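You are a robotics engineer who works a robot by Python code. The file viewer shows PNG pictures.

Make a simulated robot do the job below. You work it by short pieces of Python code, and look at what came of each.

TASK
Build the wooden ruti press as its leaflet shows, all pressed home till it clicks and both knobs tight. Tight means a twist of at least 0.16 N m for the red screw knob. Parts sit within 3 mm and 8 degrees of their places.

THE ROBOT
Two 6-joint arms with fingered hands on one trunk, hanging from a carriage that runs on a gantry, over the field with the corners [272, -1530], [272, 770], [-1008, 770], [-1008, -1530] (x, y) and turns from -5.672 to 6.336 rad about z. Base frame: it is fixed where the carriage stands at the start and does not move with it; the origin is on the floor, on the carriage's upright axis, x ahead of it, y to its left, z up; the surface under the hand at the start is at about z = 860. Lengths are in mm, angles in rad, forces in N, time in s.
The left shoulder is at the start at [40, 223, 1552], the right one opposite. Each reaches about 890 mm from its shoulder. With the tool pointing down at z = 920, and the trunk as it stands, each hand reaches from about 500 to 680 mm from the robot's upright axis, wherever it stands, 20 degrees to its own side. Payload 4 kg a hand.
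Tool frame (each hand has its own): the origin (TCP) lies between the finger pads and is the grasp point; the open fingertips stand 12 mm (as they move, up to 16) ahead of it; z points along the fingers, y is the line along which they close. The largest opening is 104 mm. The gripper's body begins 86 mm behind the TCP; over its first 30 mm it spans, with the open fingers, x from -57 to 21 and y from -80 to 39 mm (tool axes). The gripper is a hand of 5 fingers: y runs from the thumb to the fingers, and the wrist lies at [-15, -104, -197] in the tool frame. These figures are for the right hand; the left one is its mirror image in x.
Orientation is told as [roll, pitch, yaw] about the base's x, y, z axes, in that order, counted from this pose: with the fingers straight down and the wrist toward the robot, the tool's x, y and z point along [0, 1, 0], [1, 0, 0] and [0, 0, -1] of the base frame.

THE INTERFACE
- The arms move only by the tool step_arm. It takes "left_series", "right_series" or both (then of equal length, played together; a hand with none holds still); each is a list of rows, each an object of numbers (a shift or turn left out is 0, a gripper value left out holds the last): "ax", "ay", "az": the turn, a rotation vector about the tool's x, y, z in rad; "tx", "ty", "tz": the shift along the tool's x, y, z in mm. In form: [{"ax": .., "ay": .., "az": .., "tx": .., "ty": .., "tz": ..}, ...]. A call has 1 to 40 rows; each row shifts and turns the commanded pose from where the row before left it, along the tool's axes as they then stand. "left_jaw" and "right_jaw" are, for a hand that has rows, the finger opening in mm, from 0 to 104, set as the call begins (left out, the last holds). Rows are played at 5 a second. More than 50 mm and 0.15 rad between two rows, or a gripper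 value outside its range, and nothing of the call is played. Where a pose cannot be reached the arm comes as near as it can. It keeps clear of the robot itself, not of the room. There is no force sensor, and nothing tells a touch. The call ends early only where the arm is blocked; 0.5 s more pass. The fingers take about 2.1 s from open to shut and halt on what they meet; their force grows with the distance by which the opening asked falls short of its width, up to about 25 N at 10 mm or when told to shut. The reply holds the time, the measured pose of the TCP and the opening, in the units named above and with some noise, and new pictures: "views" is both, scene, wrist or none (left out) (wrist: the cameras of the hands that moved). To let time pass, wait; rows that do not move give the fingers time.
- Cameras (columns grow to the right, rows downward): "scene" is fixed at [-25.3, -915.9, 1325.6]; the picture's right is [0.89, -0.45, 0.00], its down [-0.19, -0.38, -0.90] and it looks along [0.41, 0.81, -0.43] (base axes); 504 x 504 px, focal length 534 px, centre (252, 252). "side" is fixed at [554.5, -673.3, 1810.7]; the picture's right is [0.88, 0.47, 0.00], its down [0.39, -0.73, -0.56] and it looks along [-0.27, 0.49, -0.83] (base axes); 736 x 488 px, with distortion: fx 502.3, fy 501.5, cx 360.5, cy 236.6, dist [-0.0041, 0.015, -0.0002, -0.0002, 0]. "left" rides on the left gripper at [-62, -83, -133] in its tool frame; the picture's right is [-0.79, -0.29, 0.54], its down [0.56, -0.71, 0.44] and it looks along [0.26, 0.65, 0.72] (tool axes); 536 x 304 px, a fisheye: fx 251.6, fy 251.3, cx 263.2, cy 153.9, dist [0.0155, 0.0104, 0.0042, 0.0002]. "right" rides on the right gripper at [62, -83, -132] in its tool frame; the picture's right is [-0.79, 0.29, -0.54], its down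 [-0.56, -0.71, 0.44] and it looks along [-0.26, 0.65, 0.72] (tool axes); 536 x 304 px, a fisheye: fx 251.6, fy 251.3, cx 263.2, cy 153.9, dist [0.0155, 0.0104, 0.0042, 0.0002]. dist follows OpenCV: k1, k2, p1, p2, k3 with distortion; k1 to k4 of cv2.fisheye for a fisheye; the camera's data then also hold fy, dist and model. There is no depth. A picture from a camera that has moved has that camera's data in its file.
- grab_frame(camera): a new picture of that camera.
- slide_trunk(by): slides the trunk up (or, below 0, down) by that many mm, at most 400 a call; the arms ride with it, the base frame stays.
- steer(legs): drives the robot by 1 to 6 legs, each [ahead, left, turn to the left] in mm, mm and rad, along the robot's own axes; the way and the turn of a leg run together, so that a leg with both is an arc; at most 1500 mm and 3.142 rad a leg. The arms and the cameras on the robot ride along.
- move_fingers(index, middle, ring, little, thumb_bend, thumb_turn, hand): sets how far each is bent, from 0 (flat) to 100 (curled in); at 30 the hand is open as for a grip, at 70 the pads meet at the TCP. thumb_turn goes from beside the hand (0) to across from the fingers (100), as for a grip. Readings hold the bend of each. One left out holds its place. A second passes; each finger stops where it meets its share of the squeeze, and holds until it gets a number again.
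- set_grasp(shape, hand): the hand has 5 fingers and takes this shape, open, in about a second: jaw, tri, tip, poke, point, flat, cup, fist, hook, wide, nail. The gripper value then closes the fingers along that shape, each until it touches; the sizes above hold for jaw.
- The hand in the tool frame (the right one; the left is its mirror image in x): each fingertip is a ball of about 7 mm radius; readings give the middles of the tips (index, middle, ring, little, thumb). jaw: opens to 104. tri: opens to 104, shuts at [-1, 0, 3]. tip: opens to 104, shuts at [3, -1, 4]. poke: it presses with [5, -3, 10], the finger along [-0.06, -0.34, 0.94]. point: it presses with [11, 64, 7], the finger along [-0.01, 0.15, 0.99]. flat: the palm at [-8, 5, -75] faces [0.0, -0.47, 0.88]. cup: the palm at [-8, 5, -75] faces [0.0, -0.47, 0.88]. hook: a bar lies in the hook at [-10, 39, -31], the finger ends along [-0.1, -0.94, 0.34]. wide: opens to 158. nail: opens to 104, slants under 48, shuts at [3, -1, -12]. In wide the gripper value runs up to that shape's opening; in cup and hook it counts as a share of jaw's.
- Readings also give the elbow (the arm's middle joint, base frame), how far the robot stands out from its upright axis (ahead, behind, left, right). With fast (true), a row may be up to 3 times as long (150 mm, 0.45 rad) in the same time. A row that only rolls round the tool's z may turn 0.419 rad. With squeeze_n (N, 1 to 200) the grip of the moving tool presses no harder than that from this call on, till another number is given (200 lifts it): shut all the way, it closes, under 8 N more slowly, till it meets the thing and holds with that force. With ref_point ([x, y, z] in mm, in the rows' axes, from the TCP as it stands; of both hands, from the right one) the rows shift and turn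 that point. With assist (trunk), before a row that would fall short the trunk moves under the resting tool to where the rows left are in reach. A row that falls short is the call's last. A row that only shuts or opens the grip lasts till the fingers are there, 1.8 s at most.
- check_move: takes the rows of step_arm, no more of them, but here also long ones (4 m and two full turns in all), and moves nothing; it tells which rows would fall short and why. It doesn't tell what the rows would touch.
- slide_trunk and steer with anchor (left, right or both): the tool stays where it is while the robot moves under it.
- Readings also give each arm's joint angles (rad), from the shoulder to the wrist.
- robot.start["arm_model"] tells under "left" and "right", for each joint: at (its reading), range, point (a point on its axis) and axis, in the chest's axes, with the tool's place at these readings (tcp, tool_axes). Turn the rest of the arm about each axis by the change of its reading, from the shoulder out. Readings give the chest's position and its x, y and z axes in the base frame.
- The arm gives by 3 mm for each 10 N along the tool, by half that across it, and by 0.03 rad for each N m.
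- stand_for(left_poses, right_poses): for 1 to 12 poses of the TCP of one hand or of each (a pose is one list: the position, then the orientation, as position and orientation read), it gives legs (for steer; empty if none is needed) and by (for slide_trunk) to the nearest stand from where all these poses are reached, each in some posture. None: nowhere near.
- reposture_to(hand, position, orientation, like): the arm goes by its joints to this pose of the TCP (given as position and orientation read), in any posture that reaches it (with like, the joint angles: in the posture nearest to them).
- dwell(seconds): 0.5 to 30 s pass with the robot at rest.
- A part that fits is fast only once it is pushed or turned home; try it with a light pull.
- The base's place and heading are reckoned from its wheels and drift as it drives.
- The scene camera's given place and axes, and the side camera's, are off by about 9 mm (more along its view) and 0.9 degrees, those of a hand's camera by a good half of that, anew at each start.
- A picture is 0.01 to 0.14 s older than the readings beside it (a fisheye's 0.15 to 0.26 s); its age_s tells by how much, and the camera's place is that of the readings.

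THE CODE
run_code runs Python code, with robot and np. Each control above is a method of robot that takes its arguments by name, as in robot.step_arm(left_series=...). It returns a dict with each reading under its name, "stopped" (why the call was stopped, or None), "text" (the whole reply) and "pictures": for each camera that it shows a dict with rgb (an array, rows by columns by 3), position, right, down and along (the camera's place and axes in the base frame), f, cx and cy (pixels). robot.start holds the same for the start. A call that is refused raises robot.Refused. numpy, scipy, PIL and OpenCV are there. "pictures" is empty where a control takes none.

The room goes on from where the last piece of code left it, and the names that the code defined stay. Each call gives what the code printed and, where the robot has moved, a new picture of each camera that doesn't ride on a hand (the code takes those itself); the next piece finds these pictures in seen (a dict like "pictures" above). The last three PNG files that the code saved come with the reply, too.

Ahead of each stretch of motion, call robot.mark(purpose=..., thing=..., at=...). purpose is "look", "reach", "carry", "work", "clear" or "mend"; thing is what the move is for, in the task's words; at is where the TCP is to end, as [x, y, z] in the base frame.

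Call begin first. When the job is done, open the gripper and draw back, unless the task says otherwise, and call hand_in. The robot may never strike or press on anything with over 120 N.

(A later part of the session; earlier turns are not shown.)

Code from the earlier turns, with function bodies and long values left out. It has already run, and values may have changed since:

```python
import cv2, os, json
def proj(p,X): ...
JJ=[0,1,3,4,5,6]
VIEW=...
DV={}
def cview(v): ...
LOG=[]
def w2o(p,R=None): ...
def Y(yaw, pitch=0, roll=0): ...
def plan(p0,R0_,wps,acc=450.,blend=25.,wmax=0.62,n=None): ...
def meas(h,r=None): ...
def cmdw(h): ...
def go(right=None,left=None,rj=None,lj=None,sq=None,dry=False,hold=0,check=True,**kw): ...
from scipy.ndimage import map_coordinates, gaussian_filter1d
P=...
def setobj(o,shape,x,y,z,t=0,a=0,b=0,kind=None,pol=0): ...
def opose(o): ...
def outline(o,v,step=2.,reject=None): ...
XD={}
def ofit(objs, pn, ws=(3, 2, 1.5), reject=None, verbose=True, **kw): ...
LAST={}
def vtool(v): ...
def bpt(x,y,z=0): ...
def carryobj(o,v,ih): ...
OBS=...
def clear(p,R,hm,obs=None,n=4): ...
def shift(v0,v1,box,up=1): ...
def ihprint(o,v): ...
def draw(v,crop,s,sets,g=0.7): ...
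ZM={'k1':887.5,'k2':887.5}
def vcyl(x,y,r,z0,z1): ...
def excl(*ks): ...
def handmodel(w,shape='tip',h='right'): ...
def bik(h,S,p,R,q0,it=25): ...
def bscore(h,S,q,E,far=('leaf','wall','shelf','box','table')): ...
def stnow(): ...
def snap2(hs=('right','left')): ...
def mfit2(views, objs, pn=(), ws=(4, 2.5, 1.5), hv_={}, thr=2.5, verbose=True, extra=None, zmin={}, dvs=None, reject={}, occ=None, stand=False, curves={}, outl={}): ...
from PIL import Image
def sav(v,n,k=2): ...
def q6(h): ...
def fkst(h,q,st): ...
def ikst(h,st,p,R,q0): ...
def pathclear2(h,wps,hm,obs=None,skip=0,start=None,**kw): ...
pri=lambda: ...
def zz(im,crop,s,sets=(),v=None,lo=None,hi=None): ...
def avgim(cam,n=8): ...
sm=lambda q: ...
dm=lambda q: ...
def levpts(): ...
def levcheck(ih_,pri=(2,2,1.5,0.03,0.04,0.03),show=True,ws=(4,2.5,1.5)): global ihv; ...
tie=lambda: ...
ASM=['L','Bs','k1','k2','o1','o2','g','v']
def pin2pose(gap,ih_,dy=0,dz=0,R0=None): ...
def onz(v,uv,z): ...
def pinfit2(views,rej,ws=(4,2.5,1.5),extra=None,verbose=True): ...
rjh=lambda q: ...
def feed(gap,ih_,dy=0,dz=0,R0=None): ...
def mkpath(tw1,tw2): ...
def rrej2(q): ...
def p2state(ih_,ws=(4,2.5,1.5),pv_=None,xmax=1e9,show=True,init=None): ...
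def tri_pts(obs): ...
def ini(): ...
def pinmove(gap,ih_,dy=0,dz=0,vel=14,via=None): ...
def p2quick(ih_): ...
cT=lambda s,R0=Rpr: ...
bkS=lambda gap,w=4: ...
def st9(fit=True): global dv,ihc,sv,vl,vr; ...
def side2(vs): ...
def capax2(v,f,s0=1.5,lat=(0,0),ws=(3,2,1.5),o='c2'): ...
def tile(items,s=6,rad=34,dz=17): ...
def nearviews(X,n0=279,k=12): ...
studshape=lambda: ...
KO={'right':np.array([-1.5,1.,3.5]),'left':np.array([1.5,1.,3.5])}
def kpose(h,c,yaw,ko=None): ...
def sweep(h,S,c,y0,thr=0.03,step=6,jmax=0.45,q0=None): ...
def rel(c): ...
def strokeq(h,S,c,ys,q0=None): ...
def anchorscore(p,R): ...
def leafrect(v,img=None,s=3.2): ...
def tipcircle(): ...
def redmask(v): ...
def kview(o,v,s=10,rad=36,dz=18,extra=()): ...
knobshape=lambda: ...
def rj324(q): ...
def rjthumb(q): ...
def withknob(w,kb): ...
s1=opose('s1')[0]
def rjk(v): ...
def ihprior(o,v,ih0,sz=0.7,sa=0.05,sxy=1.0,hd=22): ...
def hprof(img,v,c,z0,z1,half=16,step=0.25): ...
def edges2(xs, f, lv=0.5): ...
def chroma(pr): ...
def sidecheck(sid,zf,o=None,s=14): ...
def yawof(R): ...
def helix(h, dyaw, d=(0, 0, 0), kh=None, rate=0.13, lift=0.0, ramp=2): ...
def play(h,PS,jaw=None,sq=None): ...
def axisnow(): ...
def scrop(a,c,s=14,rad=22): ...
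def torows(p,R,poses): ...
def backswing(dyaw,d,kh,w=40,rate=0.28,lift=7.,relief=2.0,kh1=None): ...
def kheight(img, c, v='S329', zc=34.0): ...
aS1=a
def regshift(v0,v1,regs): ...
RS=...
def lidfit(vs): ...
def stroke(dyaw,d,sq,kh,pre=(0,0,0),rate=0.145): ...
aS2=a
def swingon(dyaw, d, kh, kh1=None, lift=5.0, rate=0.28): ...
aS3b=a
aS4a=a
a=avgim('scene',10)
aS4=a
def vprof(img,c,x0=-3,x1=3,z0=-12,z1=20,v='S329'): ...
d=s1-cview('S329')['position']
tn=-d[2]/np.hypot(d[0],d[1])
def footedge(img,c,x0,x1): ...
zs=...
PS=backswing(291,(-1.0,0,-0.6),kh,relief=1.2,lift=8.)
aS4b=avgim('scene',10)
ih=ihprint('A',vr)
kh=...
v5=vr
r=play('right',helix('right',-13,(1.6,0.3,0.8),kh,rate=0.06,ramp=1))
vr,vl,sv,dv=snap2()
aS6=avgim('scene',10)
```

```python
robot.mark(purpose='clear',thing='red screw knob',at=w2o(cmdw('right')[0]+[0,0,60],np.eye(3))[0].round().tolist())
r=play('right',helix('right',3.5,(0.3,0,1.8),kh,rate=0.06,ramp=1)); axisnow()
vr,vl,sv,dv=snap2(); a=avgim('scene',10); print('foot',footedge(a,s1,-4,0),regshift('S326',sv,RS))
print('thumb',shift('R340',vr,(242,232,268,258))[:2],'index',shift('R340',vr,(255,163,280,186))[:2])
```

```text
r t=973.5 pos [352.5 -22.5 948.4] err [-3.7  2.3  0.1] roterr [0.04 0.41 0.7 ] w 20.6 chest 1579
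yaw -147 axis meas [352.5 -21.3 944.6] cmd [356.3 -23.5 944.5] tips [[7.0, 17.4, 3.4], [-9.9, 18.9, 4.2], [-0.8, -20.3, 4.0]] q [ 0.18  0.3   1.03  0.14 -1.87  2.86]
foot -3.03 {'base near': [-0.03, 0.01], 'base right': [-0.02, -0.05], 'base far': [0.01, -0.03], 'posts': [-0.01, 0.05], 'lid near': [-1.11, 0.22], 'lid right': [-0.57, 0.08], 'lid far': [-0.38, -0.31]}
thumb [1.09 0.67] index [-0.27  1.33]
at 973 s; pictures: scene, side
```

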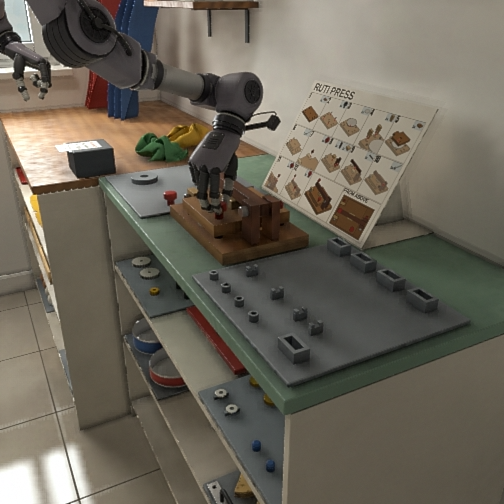

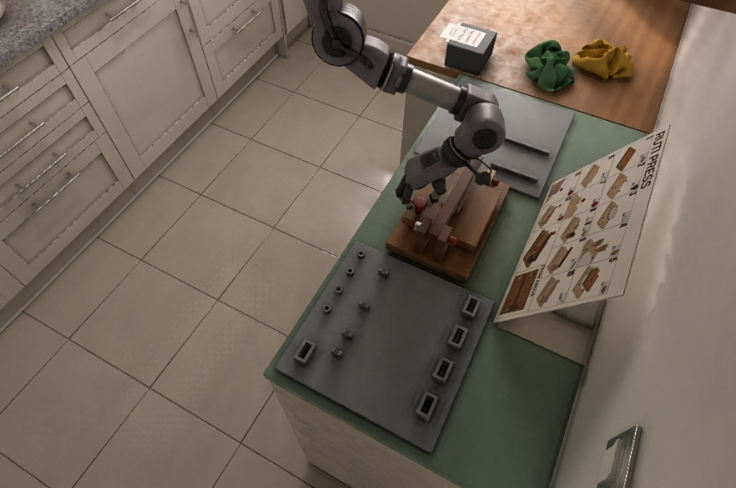

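```python
OBS['knobA']=vcyl(349.5,-23,16,919,951)
KO['right']=np.array([-1.6,0.6,3.5])
cB=np.array([P['Kb.x'],P['Kb.y'],867.3+24.0]); pB,RB=kpose('right',cB,152)
p0,R0=cmdw('right')
W_=[(p0+[-1,0.5,1],R0,6,0.5),(p0+[-3,0,32],Y(-140),70,12),(np.array([345,25,1000.]),Y(-65),200,25),(np.array([338,110,1000.]),Y(25),200,25),(np.array([334,200,975.]),Y(115),200,25),(pB+[0,0,50],Y(148),160,12),(pB+[0,0,26],RB,90)]
hm=handmodel(44,'tri','right')
print(pathclear2('right',W_,hm,skip=0,wmax=0.72),pathclear2('right',W_,hm,excl('knobA'),wmax=0.72))
ps=plan(p0,R0,W_,wmax=0.72); print(len(ps)); q=q6('right'); st=stnow(); ss=[]
for p,R in ps:
    qn,E=bik('right',np.array([st]),p,R,q,it=30); ss.append((bscore('right',np.array([st]),qn,E)[0],np.abs(qn[0]-q).max())); q=qn[0]
print(np.round(ss,2).T, q.round(2))
print(clear(pB,RB,hm))
PS=go(right=W_,dry=True,wmax=0.72)
```

```text
{'knobA': (2.5, 0), 'lever': (4.8, 0), 'g': (10.1, 0), 'knobB': (14.0, 79), 'lid': (18.8, 0)} {'lever': (4.8, 0), 'g': (10.1, 0), 'knobB': (14.0, 79), 'lid': (18.8, 0), 'stud2': (20.3, 0)}
41
[[0.1  0.06 0.04 0.05 0.07 0.1  0.14 0.18 0.23 0.29 0.33 0.32 0.31 0.31 0.3  0.31 0.31 0.32 0.31 0.3  0.29 0.28 0.27 0.27 0.27 0.27 0.28 0.29 0.31 0.32 0.35 0.37 0.4  0.43 0.38 0.32 0.27 0.23 0.22
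  0.25 0.27]
 [0.05 0.08 0.06 0.08 0.12 0.12 0.12 0.12 0.11 0.11 0.11 0.11 0.11 0.11 0.11 0.11 0.12 0.13 0.14 0.15 0.16 0.17 0.18 0.18 0.18 0.18 0.17 0.17 0.16 0.15 0.14 0.14 0.13 0.13 0.13 0.13 0.14 0.14 0.13
  0.12 0.08]] [ 0.37  0.07  0.89  0.57 -1.68 -2.29]
{'knobB': 6.4, 'mat2': 15.2, 'table': 23.2, 'k2': 25.4}
41 rows every row is in reach
right fingertips at the last pose, as now bent (base frame): [[310.0, 223.0, 927.0], [316.0, 239.0, 927.0], [346.0, 242.0, 996.0], [355.0, 255.0, 1001.0], [345.0, 211.0, 927.0]]
at 973 s; pictures: scene, side
```

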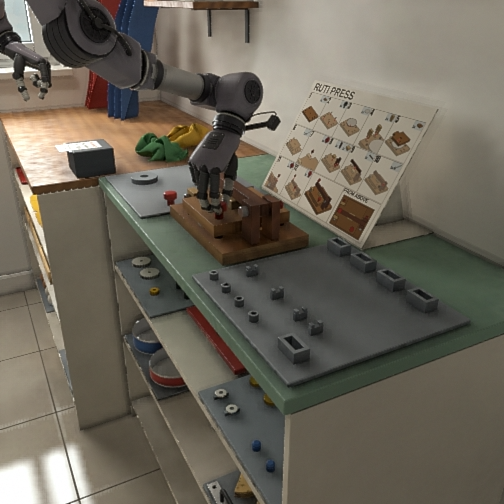

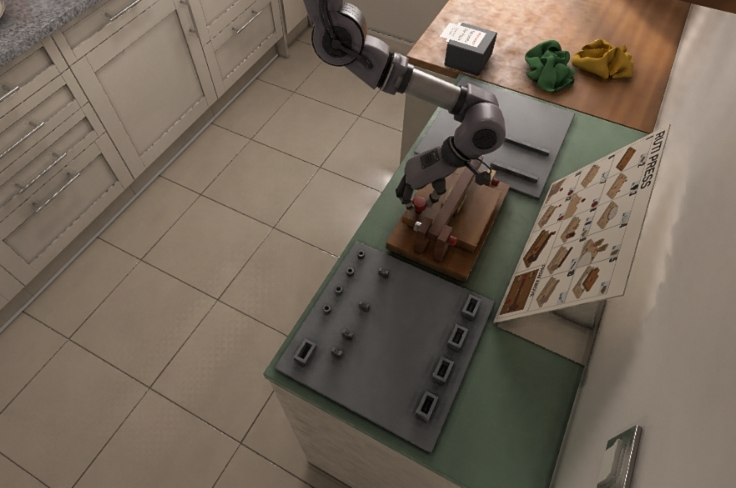

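```python
robot.mark(purpose='clear',thing='red screw knob',at=w2o(p0+[-3,0,32],np.eye(3))[0].round().tolist())
r=play('right',[(p0+[-0.8,0.5,0.2],R0),(p0+[-1.6,1.0,0.6],R0)],jaw=42)
robot.mark(purpose='reach',thing='red screw knob',at=w2o(pB,RB)[0].round().tolist())
r=go(right=W_[1:],wmax=0.72); print(r['right_fingertips'])
vr,vl,sv,dv=snap2(); sav(vr,'h.png'); aS7=avgim('scene',10); print('foot',footedge(aS7,s1,-4,0),kheight(aS7,s1,zc=30),regshift('S326',sv,RS))
Image.fromarray(np.hstack([scrop(aS4b,s1),scrop(aS7,s1)])).save('k3.png')
```

```text
r t=974.3 pos [352.7 -22.9 949.6] err [-1.9  0.9  0.7] roterr [-0.06  0.14  0.53] w 27.2 chest 1579
r t=983.2 pos [329.3 223.6 923.5] err [-3.9  2.3  2.7] roterr [0.   0.13 0.43] w 42.5 chest 1579
[[8.4, 28.3, 4.1], [-9.9, 28.3, 3.8], [-25.4, -6.7, -55.4], [-42.3, -9.9, -61.8], [-0.1, -28.9, 2.7]]
foot -3.51 (np.float64(35.75), 46) {'base near': [0.03, -0.02], 'base right': [-0.05, -0.01], 'base far': [0.16, -0.02], 'posts': [0.01, 0.13], 'lid near': [-1.35, 0.5], 'lid right': [-0.69, 0.04], 'lid far': [-0.1, 0.14]}
at 983 s; pictures: scene, side, h.png, k3.png
```

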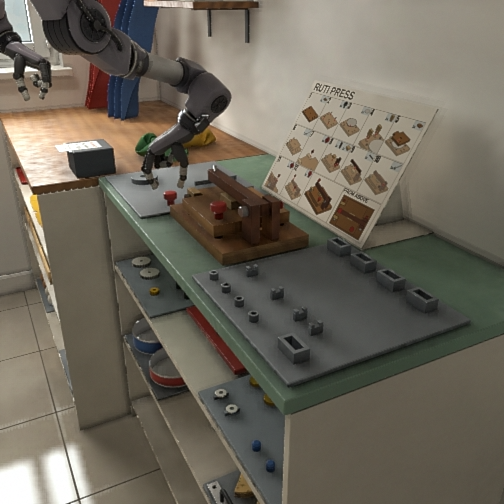

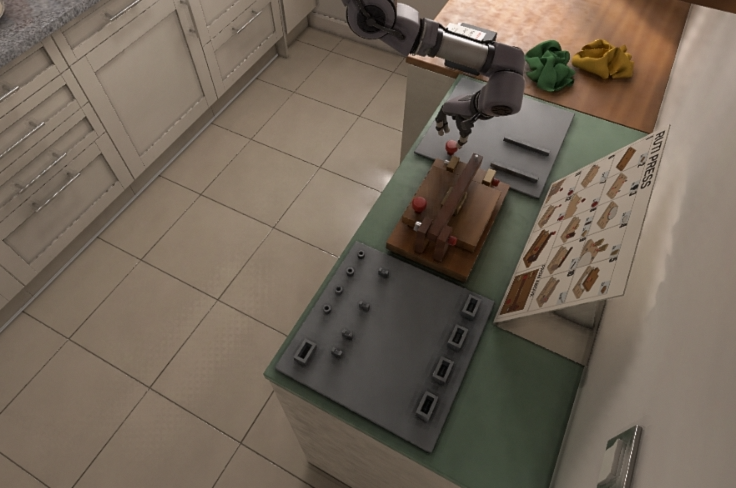

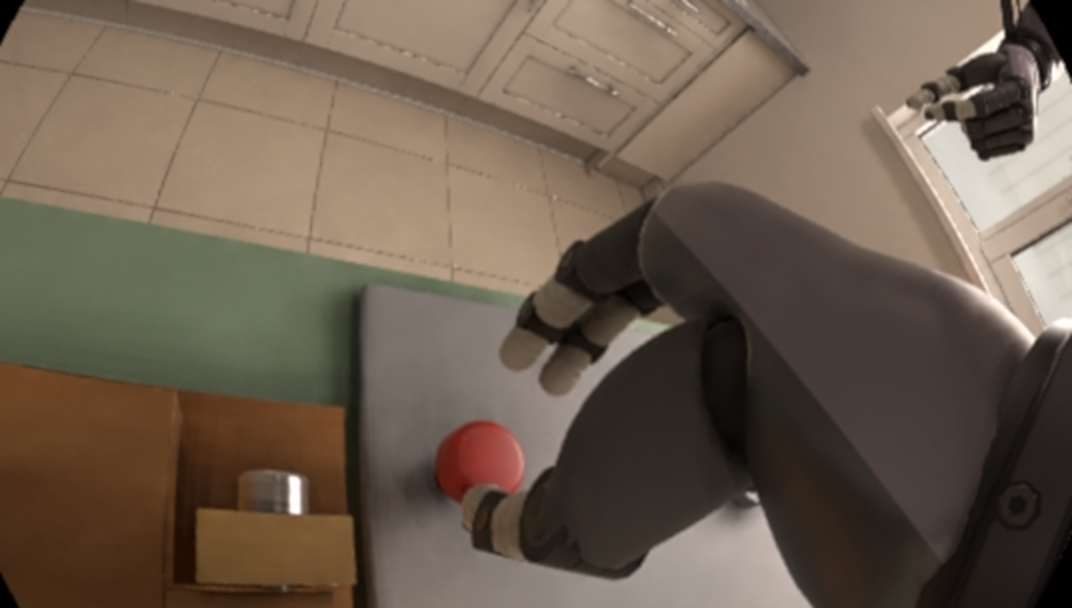

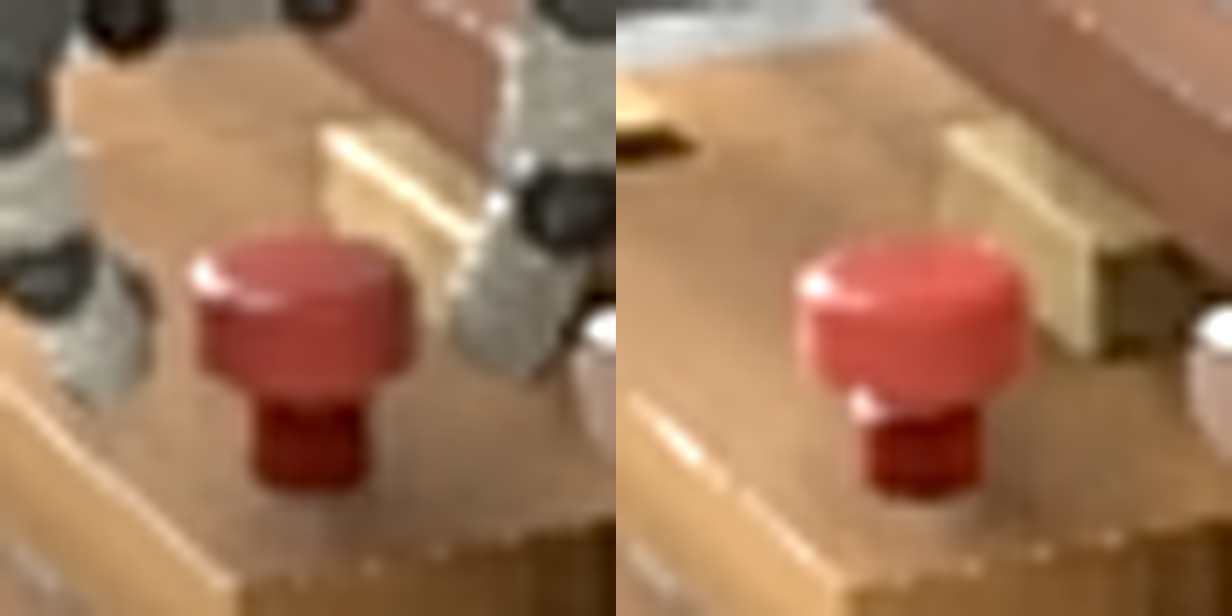

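```python
mfit2([vr],ASM[:4],[],ws=(4,2.5,1.5),hv_={'right':vr,'left':vl},zmin=ZM,reject={vr:rjk(vr)})
b0=[P['Kb.x'],P['Kb.y']]
ofit({'Kb':[vr]},['Kb.x','Kb.y'],ws=(5,3,2,1.5),reject={vr:lambda q:q[1]>241 and 228<q[0]}); print(b0); ihprint('Kb',vr)
Image.fromarray(kview('Kb',vr,s=9,rad=36,dz=18)).save('k2.png')
# wrist-roll lag at the stroke ends (first knob)
ends=[(911.0,(352.6,-23.1,944.0),-135,(-2.1,0.8,3.8)),(925.0,(352.3,-23.1,946.8),-138,(-2.1,0.8,3.8)),(939.5,(353.7,-23.1,944.3),-138,(-1.5,0.3,3.8)),(956.1,(353.4,-23.3,943.1),-137,(-1.4,0.1,3.8)),(971.4,(354.4,-23.8,941.9),-137,tuple(kh)),(972.6,(356,-23.5,942.7),-150,tuple(kh)),(973.5,(356.3,-23.5,944.5),-146.5,tuple(kh))]
st=stnow()
for t,c,y_,k_ in ends:
    l=min(LOG,key=lambda l:abs(l['clock']-t)); qm=np.array(l['right_joint angles'])[JJ]
    y_={911.0:-135,925.0:-138,939.5:-138,956.1:-138,971.4:-138,972.6:-151,973.5:-147.5}[t]
    qc,E=ikst('right',st,*kpose('right',c,y_,np.array(k_)),qm); pm,Rm=fkst('right',qm,st)
    print(t,np.round((qm-qc)*1000).astype(int),'yaw by joints %.2f'%(yawof(Rm)-y_),l['right_orientation'])
```

```text
n 156 med px 0.35 
{'L@R345': 87, 'Bs@R345': 26, 'k2@R345': 37} {'R345': [0.2, -0.2, 0.0]}
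n 45 med px 0.12 Kb.x=336.1(0.086) Kb.y=222.7(0.09)
{'Kb@R345': 43}
[333.38283816051813, 222.9700500445308]
in hand [-4.1 -5.6 55.2] pose [336.1 222.7 867.3] [0. 0. 0.]
911.0 [-5 -4 12 -6 -3 -9] yaw by joints 0.69 [-0.005, 0.0, -2.343]
925.0 [-4 -5  7 -7 -6 -8] yaw by joints 0.56 [-0.004, -0.002, -2.4]
939.5 [-10  -3  17  -9  -9 -12] yaw by joints 0.87 [-0.003, -0.005, -2.393]
956.1 [-8 -6 12 -9 -6 -7] yaw by joints 0.62 [-0.001, -0.003, -2.4]
971.4 [-12  -3  23  -7 -11 -14] yaw by joints 1.00 [-0.006, -0.001, -2.391]
972.6 [-15  -5  26 -10 -12 -15] yaw by joints 1.30 [-0.005, -0.004, -2.613]
973.5 [-12  -5  17  -7  -6 -13] yaw by joints 1.02 [-0.009, -0.001, -2.558]
at 983 s; pictures: k2.png
```

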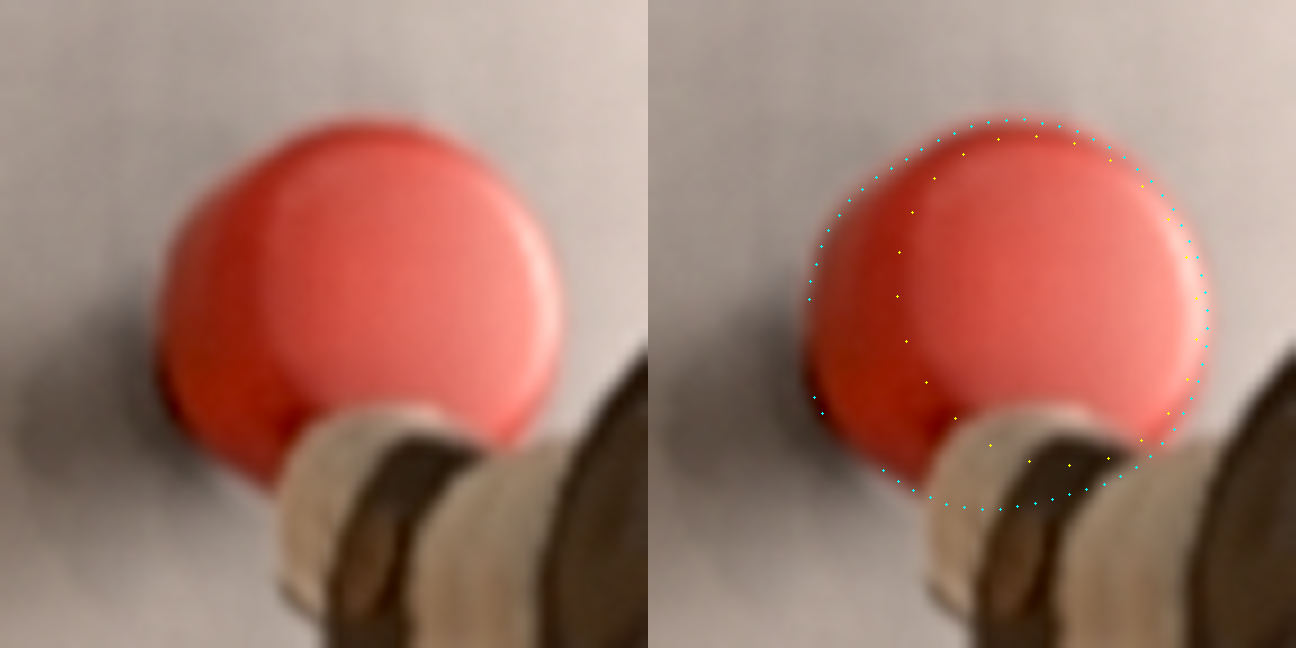

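```python
cB=np.array([P['Kb.x'],P['Kb.y'],867.3+24.3]); p,R=kpose('right',cB,152)
pv,Rv=vtool(vr); c,C=cmdw('right'); d=p-pv; print(d)
r=go(right=[(c+[d[0],d[1],-9],C,50,5),(c+d,C,50)])
r=play('right',[tuple(cmdw('right'))]*3,jaw=0,sq=13); print(r['right_fingertips'],tipcircle())
vr,vl,sv,dv=snap2(); sav(vr,'h.png')
mfit2([vr],ASM[:4],[],ws=(4,2.5,1.5),hv_={'right':vr,'left':vl},zmin=ZM,reject={vr:rjk(vr)})
ofit({'Kb':[vr]},['Kb.x','Kb.y'],ws=(4,3,2,1.5),reject={vr:rjthumb}); ihB=ihprint('Kb',vr); print('by reading',meas('right')[0][2]-867.3)
Image.fromarray(kview('Kb',vr,s=9,rad=40,dz=16)).save('k2.png')
```

```text
[  6.417  -0.791 -27.451]
r t=984.4 pos [335.  221.6 894.7] err [-4.6  1.1  1.4] roterr [0.03 0.18 0.43] w 42.5 chest 1579
r t=986.1 pos [335.2 221.5 894.9] err [-4.4  1.   1.6] roterr [0.   0.13 0.43] w 23.6 chest 1579
[[7.4, 17.3, 4.2], [-9.7, 19.6, 4.0], [-26.1, -7.0, -60.0], [-42.6, -9.9, -66.8], [-1.3, -21.1, 3.3]] (array([-3.7, -0.4]), np.float64(20.9))
n 205 med px 0.31 
{'L@R346': 118, 'Bs@R346': 33, 'k2@R346': 48} {'R346': [0.7, -0.6, 1.6]}
n 35 med px 0.12 Kb.x=338.5(0.086) Kb.y=223.0(0.097)
{'Kb@R346': 33}
in hand [-3.3 -0.8 27.9] pose [338.5 223.  867.3] [0. 0. 0.]
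by reading 27.600000000000023
at 986 s; pictures: scene, side, h.png, k2.png
```

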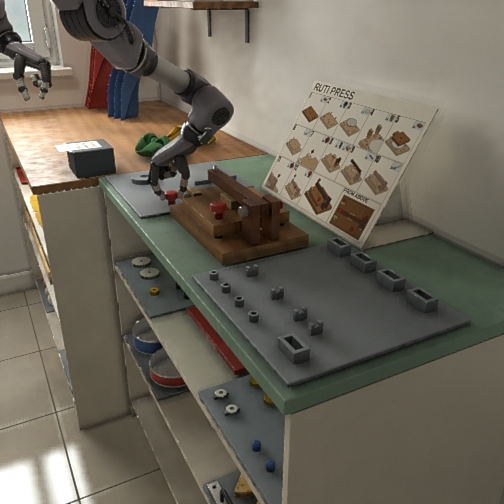

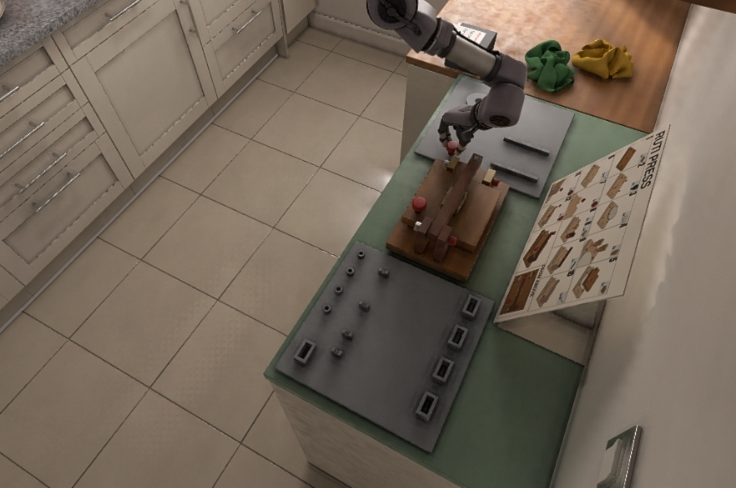

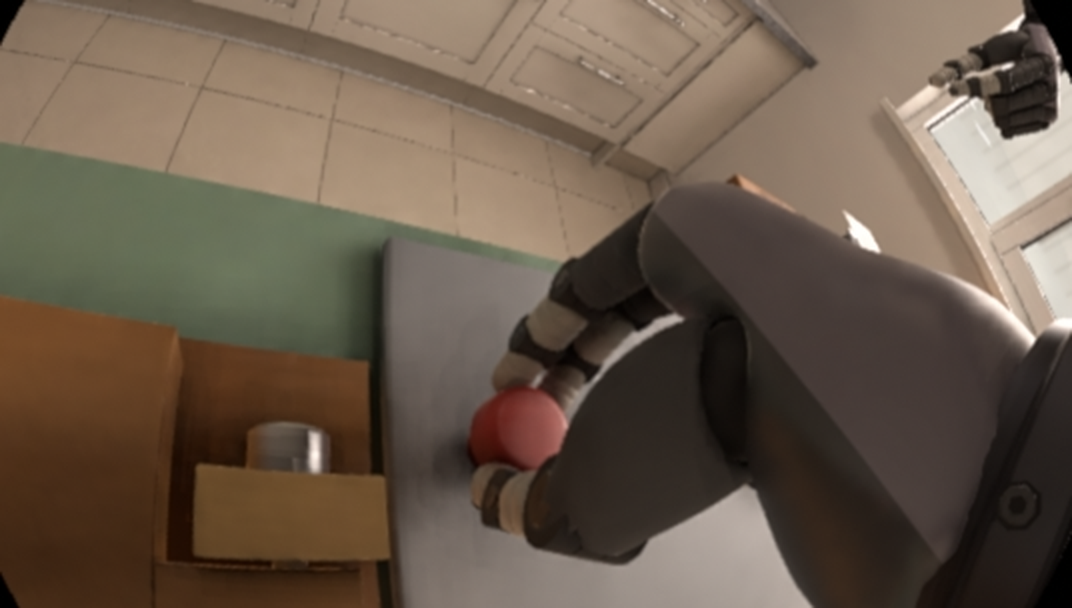

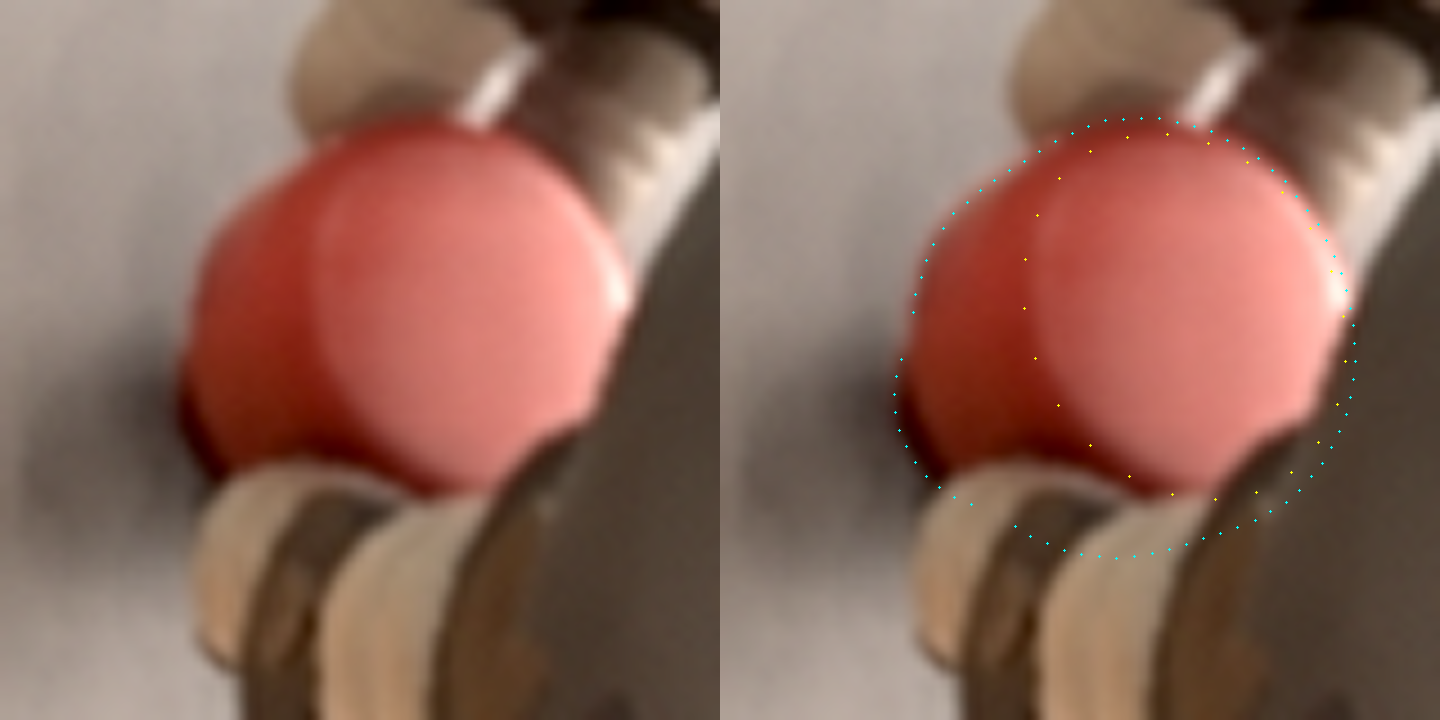

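```python
kb=ihB[0].copy(); s2=opose('s2')[0]
p0,R0=cmdw('right'); pT,RT=kpose('right',s2+[0,0,12+15],150,kb); offT=np.array([4.,-1.2,-0.5])
W_=[(p0+[0,0,85],R0,130,30),(pT+offT+[-22,22,10],RT,160,22),(pT+offT,RT,80)]
print(pT,pathclear2('right',W_,withknob(24,kb),excl('knobB','mat2','table'),skip=2))
ps=plan(p0,R0,W_); q=q6('right'); ss=[]
for p,R in ps:
    qn,E=bik('right',np.array([stnow()]),p,R,q,it=30); ss.append(bscore('right',np.array([stnow()]),qn,E)[0]); q=qn[0]
print(np.round(ss,2),q.round(2))
robot.mark(purpose='carry',thing='red screw knob',at=w2o(pT-[0,0,21],RT)[0].round().tolist())
r=go(right=W_); print(r['right_fingertips'],tipcircle())
vr,vl,sv,dv=snap2(); sav(vr,'h.png')
```

```text
[ 407.491  137.352 1017.924] {'stud3': (11.0, 79), 'lever': (23.0, 78), 'k2': (27.1, 2), 'base': (29.8, 2), 'lid': (34.8, 2)}
[0.18 0.27 0.18 0.12 0.08 0.05 0.03 0.03 0.05 0.06] [ 0.41  0.31  1.09  0.78 -1.93 -2.21]
r t=988.5 pos [ 408.7  139.5 1018.6] err [-2.8  3.3  1.2] roterr [-0.04  0.28  0.36] w 23.2 chest 1579
[[7.4, 17.3, 4.2], [-9.6, 18.1, 3.1], [-26.8, -5.2, -65.5], [-43.5, -7.2, -70.9], [-1.3, -21.1, 3.3]] (array([-2. , -0.8]), np.float64(20.3))
at 989 s; pictures: scene, side, h.png
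```

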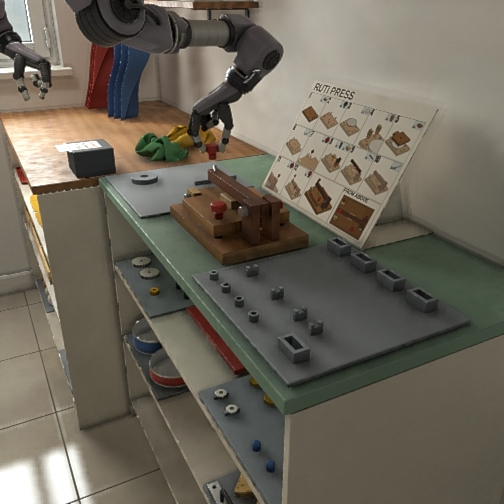

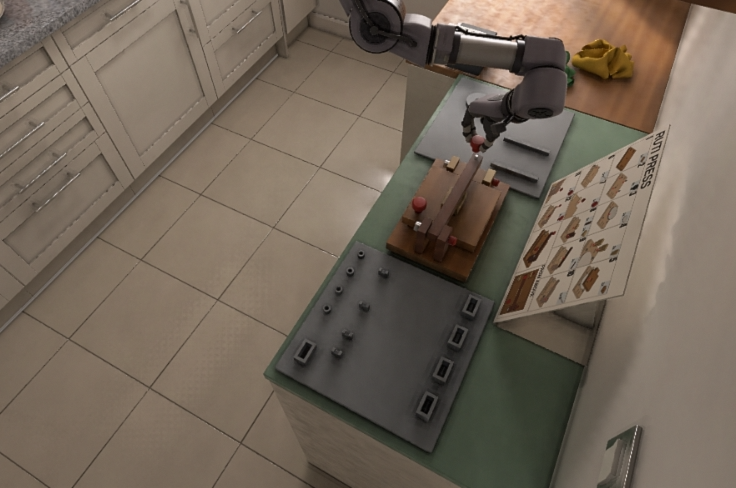

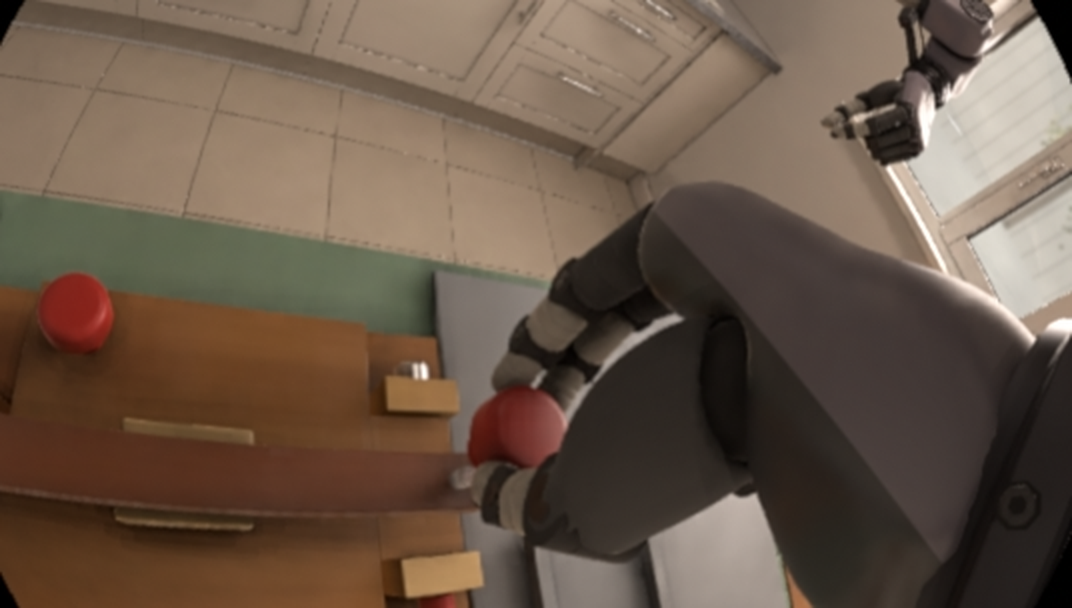

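```python
P0=dict(P); pin=opose('v')[0]+opose('v')[1]@[0,-113.5,0]
mfit2([vr],ASM,['v.x','v.t','L.x','L.t','g.x'],ws=(4,2.5,1.5),hv_={'right':vr,'left':vl},zmin=ZM,reject={vr:rjk(vr)},extra=lambda:np.array([((opose('v')[0]+opose('v')[1]@[0,-113.5,0])[0]-410.1)/0.7,((opose('L')[0]+opose('L')[1]@[0,114,0])[0]-408.3)/0.7]))
c,Q_=opose('v'); sv2=c+Q_@[0,110.2,24]; print('stud by lever',sv2.round(1),'nominal',bpt(0,109,76).round(1))
carryobj('Kb',vr,ihB)
ofit({'Kb':[vr]},['Kb.x','Kb.y','Kb.z','Kb.a','Kb.b'],ws=(3,2,1.5),reject={vr:lambda q:q[1]>229 or q[0]>284-(q[1]-200)*0.42},extra=ihprior('Kb',vr,ihB,sxy=0.7)); ih=ihprint('Kb',vr); print(ih[1][:,2], ih[0]+ih[1]@[0,0,24])
P['s2.x'],P['s2.y']=sv2[0],sv2[1]
Image.fromarray(kview('Kb',vr,s=9,rad=42,dz=6,extra=[(outline('s2',vr)()[0],(0,255,0))])).save('k2.png')
a=avgim('scene',10); uv=proj(cview(sv),np.array([s2+[0,0,30]]))[0].round().astype(int); crop=(uv[0]-20,uv[1]-22,uv[0]+20,uv[1]+22)
Image.fromarray(np.hstack([zz(a,crop,16),zz(a,crop,16,[(outline('s2',sv,1.)()[0],(0,255,0)),(outline('Kb',sv,1.)()[0],(0,255,255))],sv)])).save('k3.png')
d_=avgim('side',8); uv=proj(cview(dv),np.array([s2+[0,0,25]]))[0].round().astype(int); crop=(uv[0]-18,uv[1]-20,uv[0]+18,uv[1]+20)
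Image.fromarray(np.hstack([zz(d_,crop,16),zz(d_,crop,16,[(outline('s2',dv,1.)()[0],(0,255,0)),(outline('Kb',dv,1.)()[0],(0,255,255))],dv)])).save('k4.png')
```

```text
n 388 med px 0.27 v.x=407.5(0.14) v.t=0.0366(0.0011) L.x=405.7(0.17) L.t=-0.00491(0.0013) g.x=408.5(0.13)
{'L@R347': 121, 'Bs@R347': 37, 'k1@R347': 58, 'k2@R347': 41, 'g@R347': 41, 'v@R347': 77} {'R347': [-3.7, 0.4, -0.8]}
stud by lever [403.5 139.7 963. ] nominal [408.4 140.1 963.2]
n 47 med px 0.14 Kb.x=407.3(0.53) Kb.y=141.3(0.36) Kb.z=990.1(0.5) Kb.a=0.0242(0.012) Kb.b=0.0133(0.021)
{'Kb@R347': 37}
in hand [-3.5 -0.6 27.6] pose [407.3 141.3 990.1] [-1.7  1.4  0.8]
[ 0.022 -0.015 -1.   ] [-2.924 -0.94   3.606]
at 989 s; pictures: k2.png, k3.png, k4.png
```

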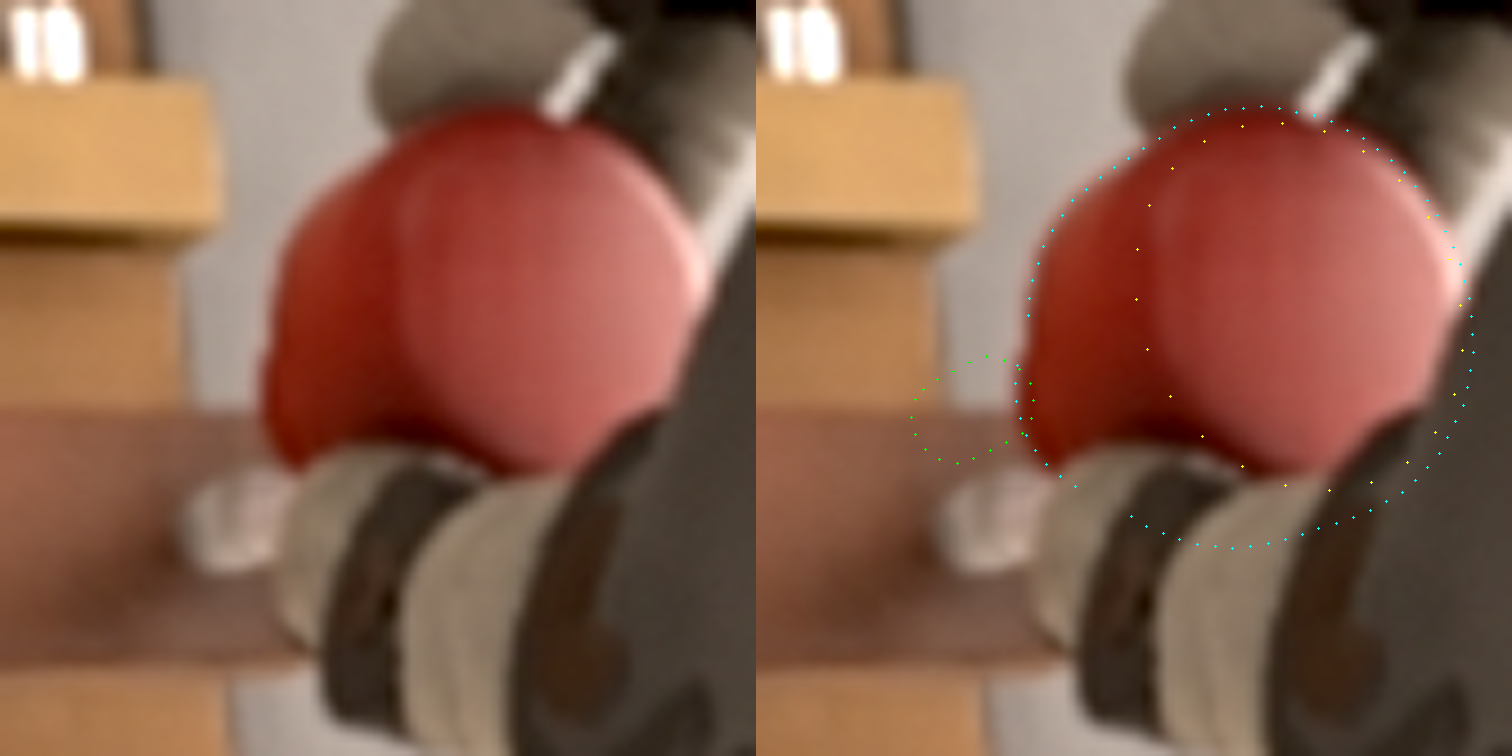

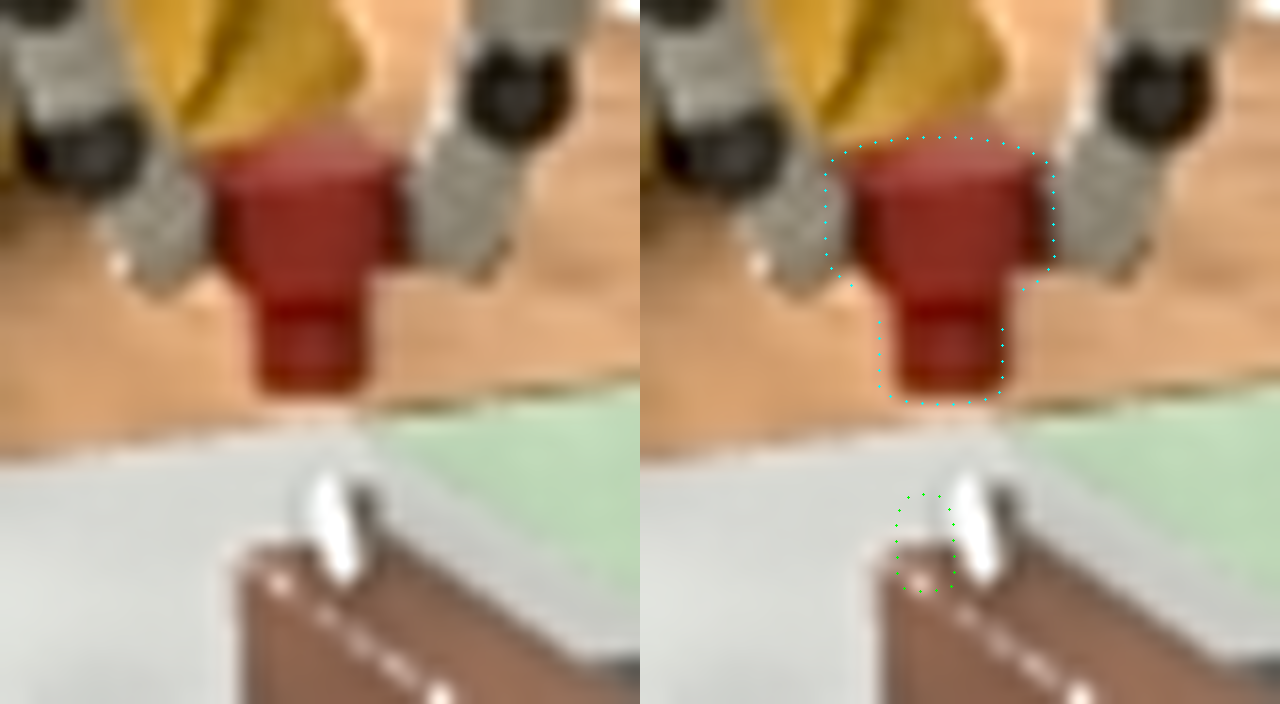

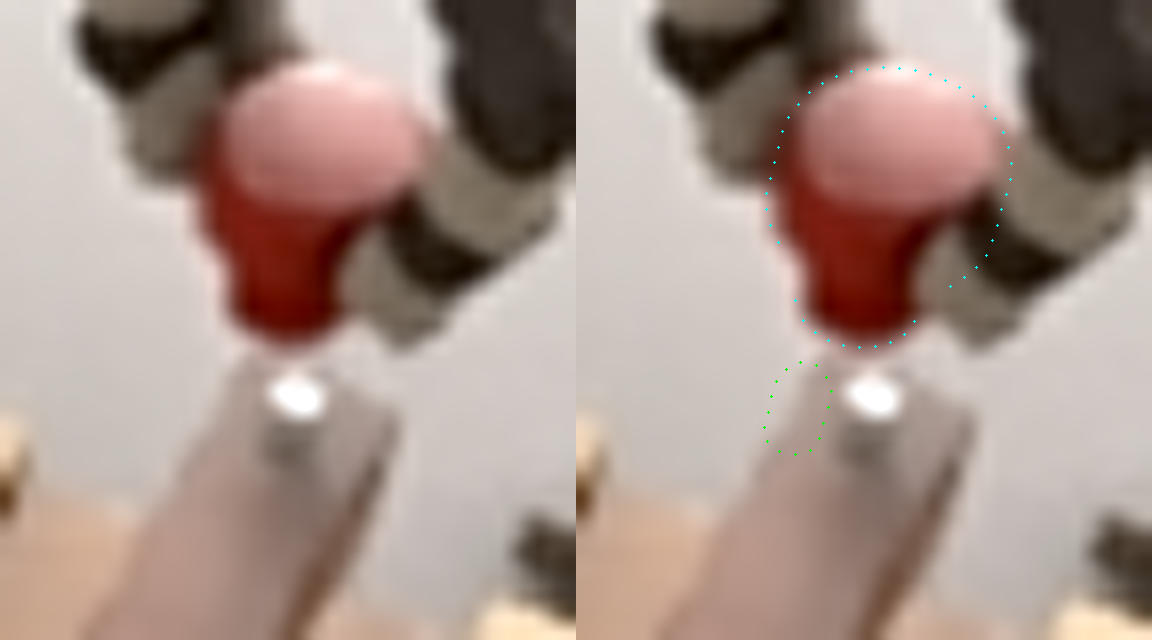

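```python
P.update(P0)
RD={'lever end':(467,152,484,175),'cheek2':(442,153,462,172),'cheek1':(480,168,502,188)}
for v in('D323','D329','D333','D335','D338','D341','D345',dv): print(v,regshift('D322',v,RD))
def setlever(xs):
    P['v.t']=float(-(xs-410.1)/223.7); P['v.x']=float(410.1+(xs-410.1)*113.5/223.7)
setlever(412.5); P['L.x'],P['L.t']=408.6,0.002; P['g.x']=408.3; DV[vr]=np.array([-1.5,0,0,0,0,0.])
ex=lambda:np.array([((opose('v')[0]+opose('v')[1]@[0,-113.5,0])[0]-410.1)/0.7,((opose('L')[0]+opose('L')[1]@[0,114,0])[0]-408.3)/0.7])
mfit2([vr],ASM,['v.x','v.t','L.x','L.t','g.x'],ws=(3,2,1.5),hv_={'right':vr,'left':vl},zmin=ZM,reject={vr:rjk(vr)},extra=ex)
c,Q_=opose('v'); sv2=c+Q_@[0,110.2,24]; print('stud by lever',sv2.round(1),'nominal',bpt(0,109,76).round(1))
im=draw(vr,(0,130,270,304),5,[(XD[k][0]()[0],(0,255,255)) for k,*_ in LAST[vr]]); Image.fromarray(im).save('k.png')
ihB2=ih; carryobj('Kb',vr,ihB2); P['s2.x'],P['s2.y']=sv2[0],sv2[1]
ofit({'s2':[vr]},['s2.x','s2.y'],ws=(3,2,1.5),reject={vr:lambda q:q[0]>234.5}); print(opose('Kb')[0],opose('s2')[0])
Image.fromarray(kview('Kb',vr,s=9,rad=42,dz=6,extra=[(outline('s2',vr)()[0],(0,255,0))])).save('k2.png')
uv=proj(cview(dv),np.array([s2+[0,0,25]]))[0].round().astype(int); crop=(uv[0]-18,uv[1]-20,uv[0]+18,uv[1]+20)
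i1=zz(d_,crop,16,[(outline('s2',dv,1.)()[0],(0,255,0)),(outline('Kb',dv,1.)()[0],(0,255,255))],dv)
uv=proj(cview(sv),np.array([s2+[0,0,30]]))[0].round().astype(int); crop=(uv[0]-18,uv[1]-20,uv[0]+18,uv[1]+20)
Image.fromarray(np.hstack([i1,zz(a,crop,16,[(outline('s2',sv,1.)()[0],(0,255,0)),(outline('Kb',sv,1.)()[0],(0,255,255))],sv)])).save('k3.png')
```

```text
D323 {'lever end': [-0.32, 0.19], 'cheek2': [0.02, -0.13], 'cheek1': [-0.03, -0.03]}
D329 {'lever end': None, 'cheek2': [0.36, -3.62], 'cheek1': [1.11, -0.66]}
D333 {'lever end': None, 'cheek2': [0.82, -5.06], 'cheek1': [1.14, -0.79]}
D335 {'lever end': None, 'cheek2': None, 'cheek1': [1.04, -0.61]}
D338 {'lever end': None, 'cheek2': [-0.03, -4.99], 'cheek1': [1.08, -0.68]}
D341 {'lever end': None, 'cheek2': [0.07, -4.39], 'cheek1': [1.01, -0.61]}
D345 {'lever end': [1.25, 1.45], 'cheek2': [0.05, -0.39], 'cheek1': [-0.05, -0.1]}
D347 {'lever end': [2.06, 0.62], 'cheek2': [0.22, -0.41], 'cheek1': [-0.06, -0.09]}
n 393 med px 0.19 v.x=410.8(0.13) v.t=-0.0138(0.001) L.x=406.0(0.17) L.t=-0.00296(0.0013) g.x=404.6(0.14)
{'L@R347': 125, 'Bs@R347': 36, 'k1@R347': 58, 'k2@R347': 40, 'g@R347': 36, 'v@R347': 85} {'R347': [-3.7, 0.4, -0.6]}
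stud by lever [412.3 139.8 963. ] nominal [408.4 140.1 963.2]
n 15 med px 0.12 s2.x=413.7(0.14) s2.y=141.7(0.24)
{'s2@R347': 13}
[407.349 141.274 990.273] [413.717 141.681 963.   ]
at 989 s; pictures: k.png, k2.png, k3.png
```

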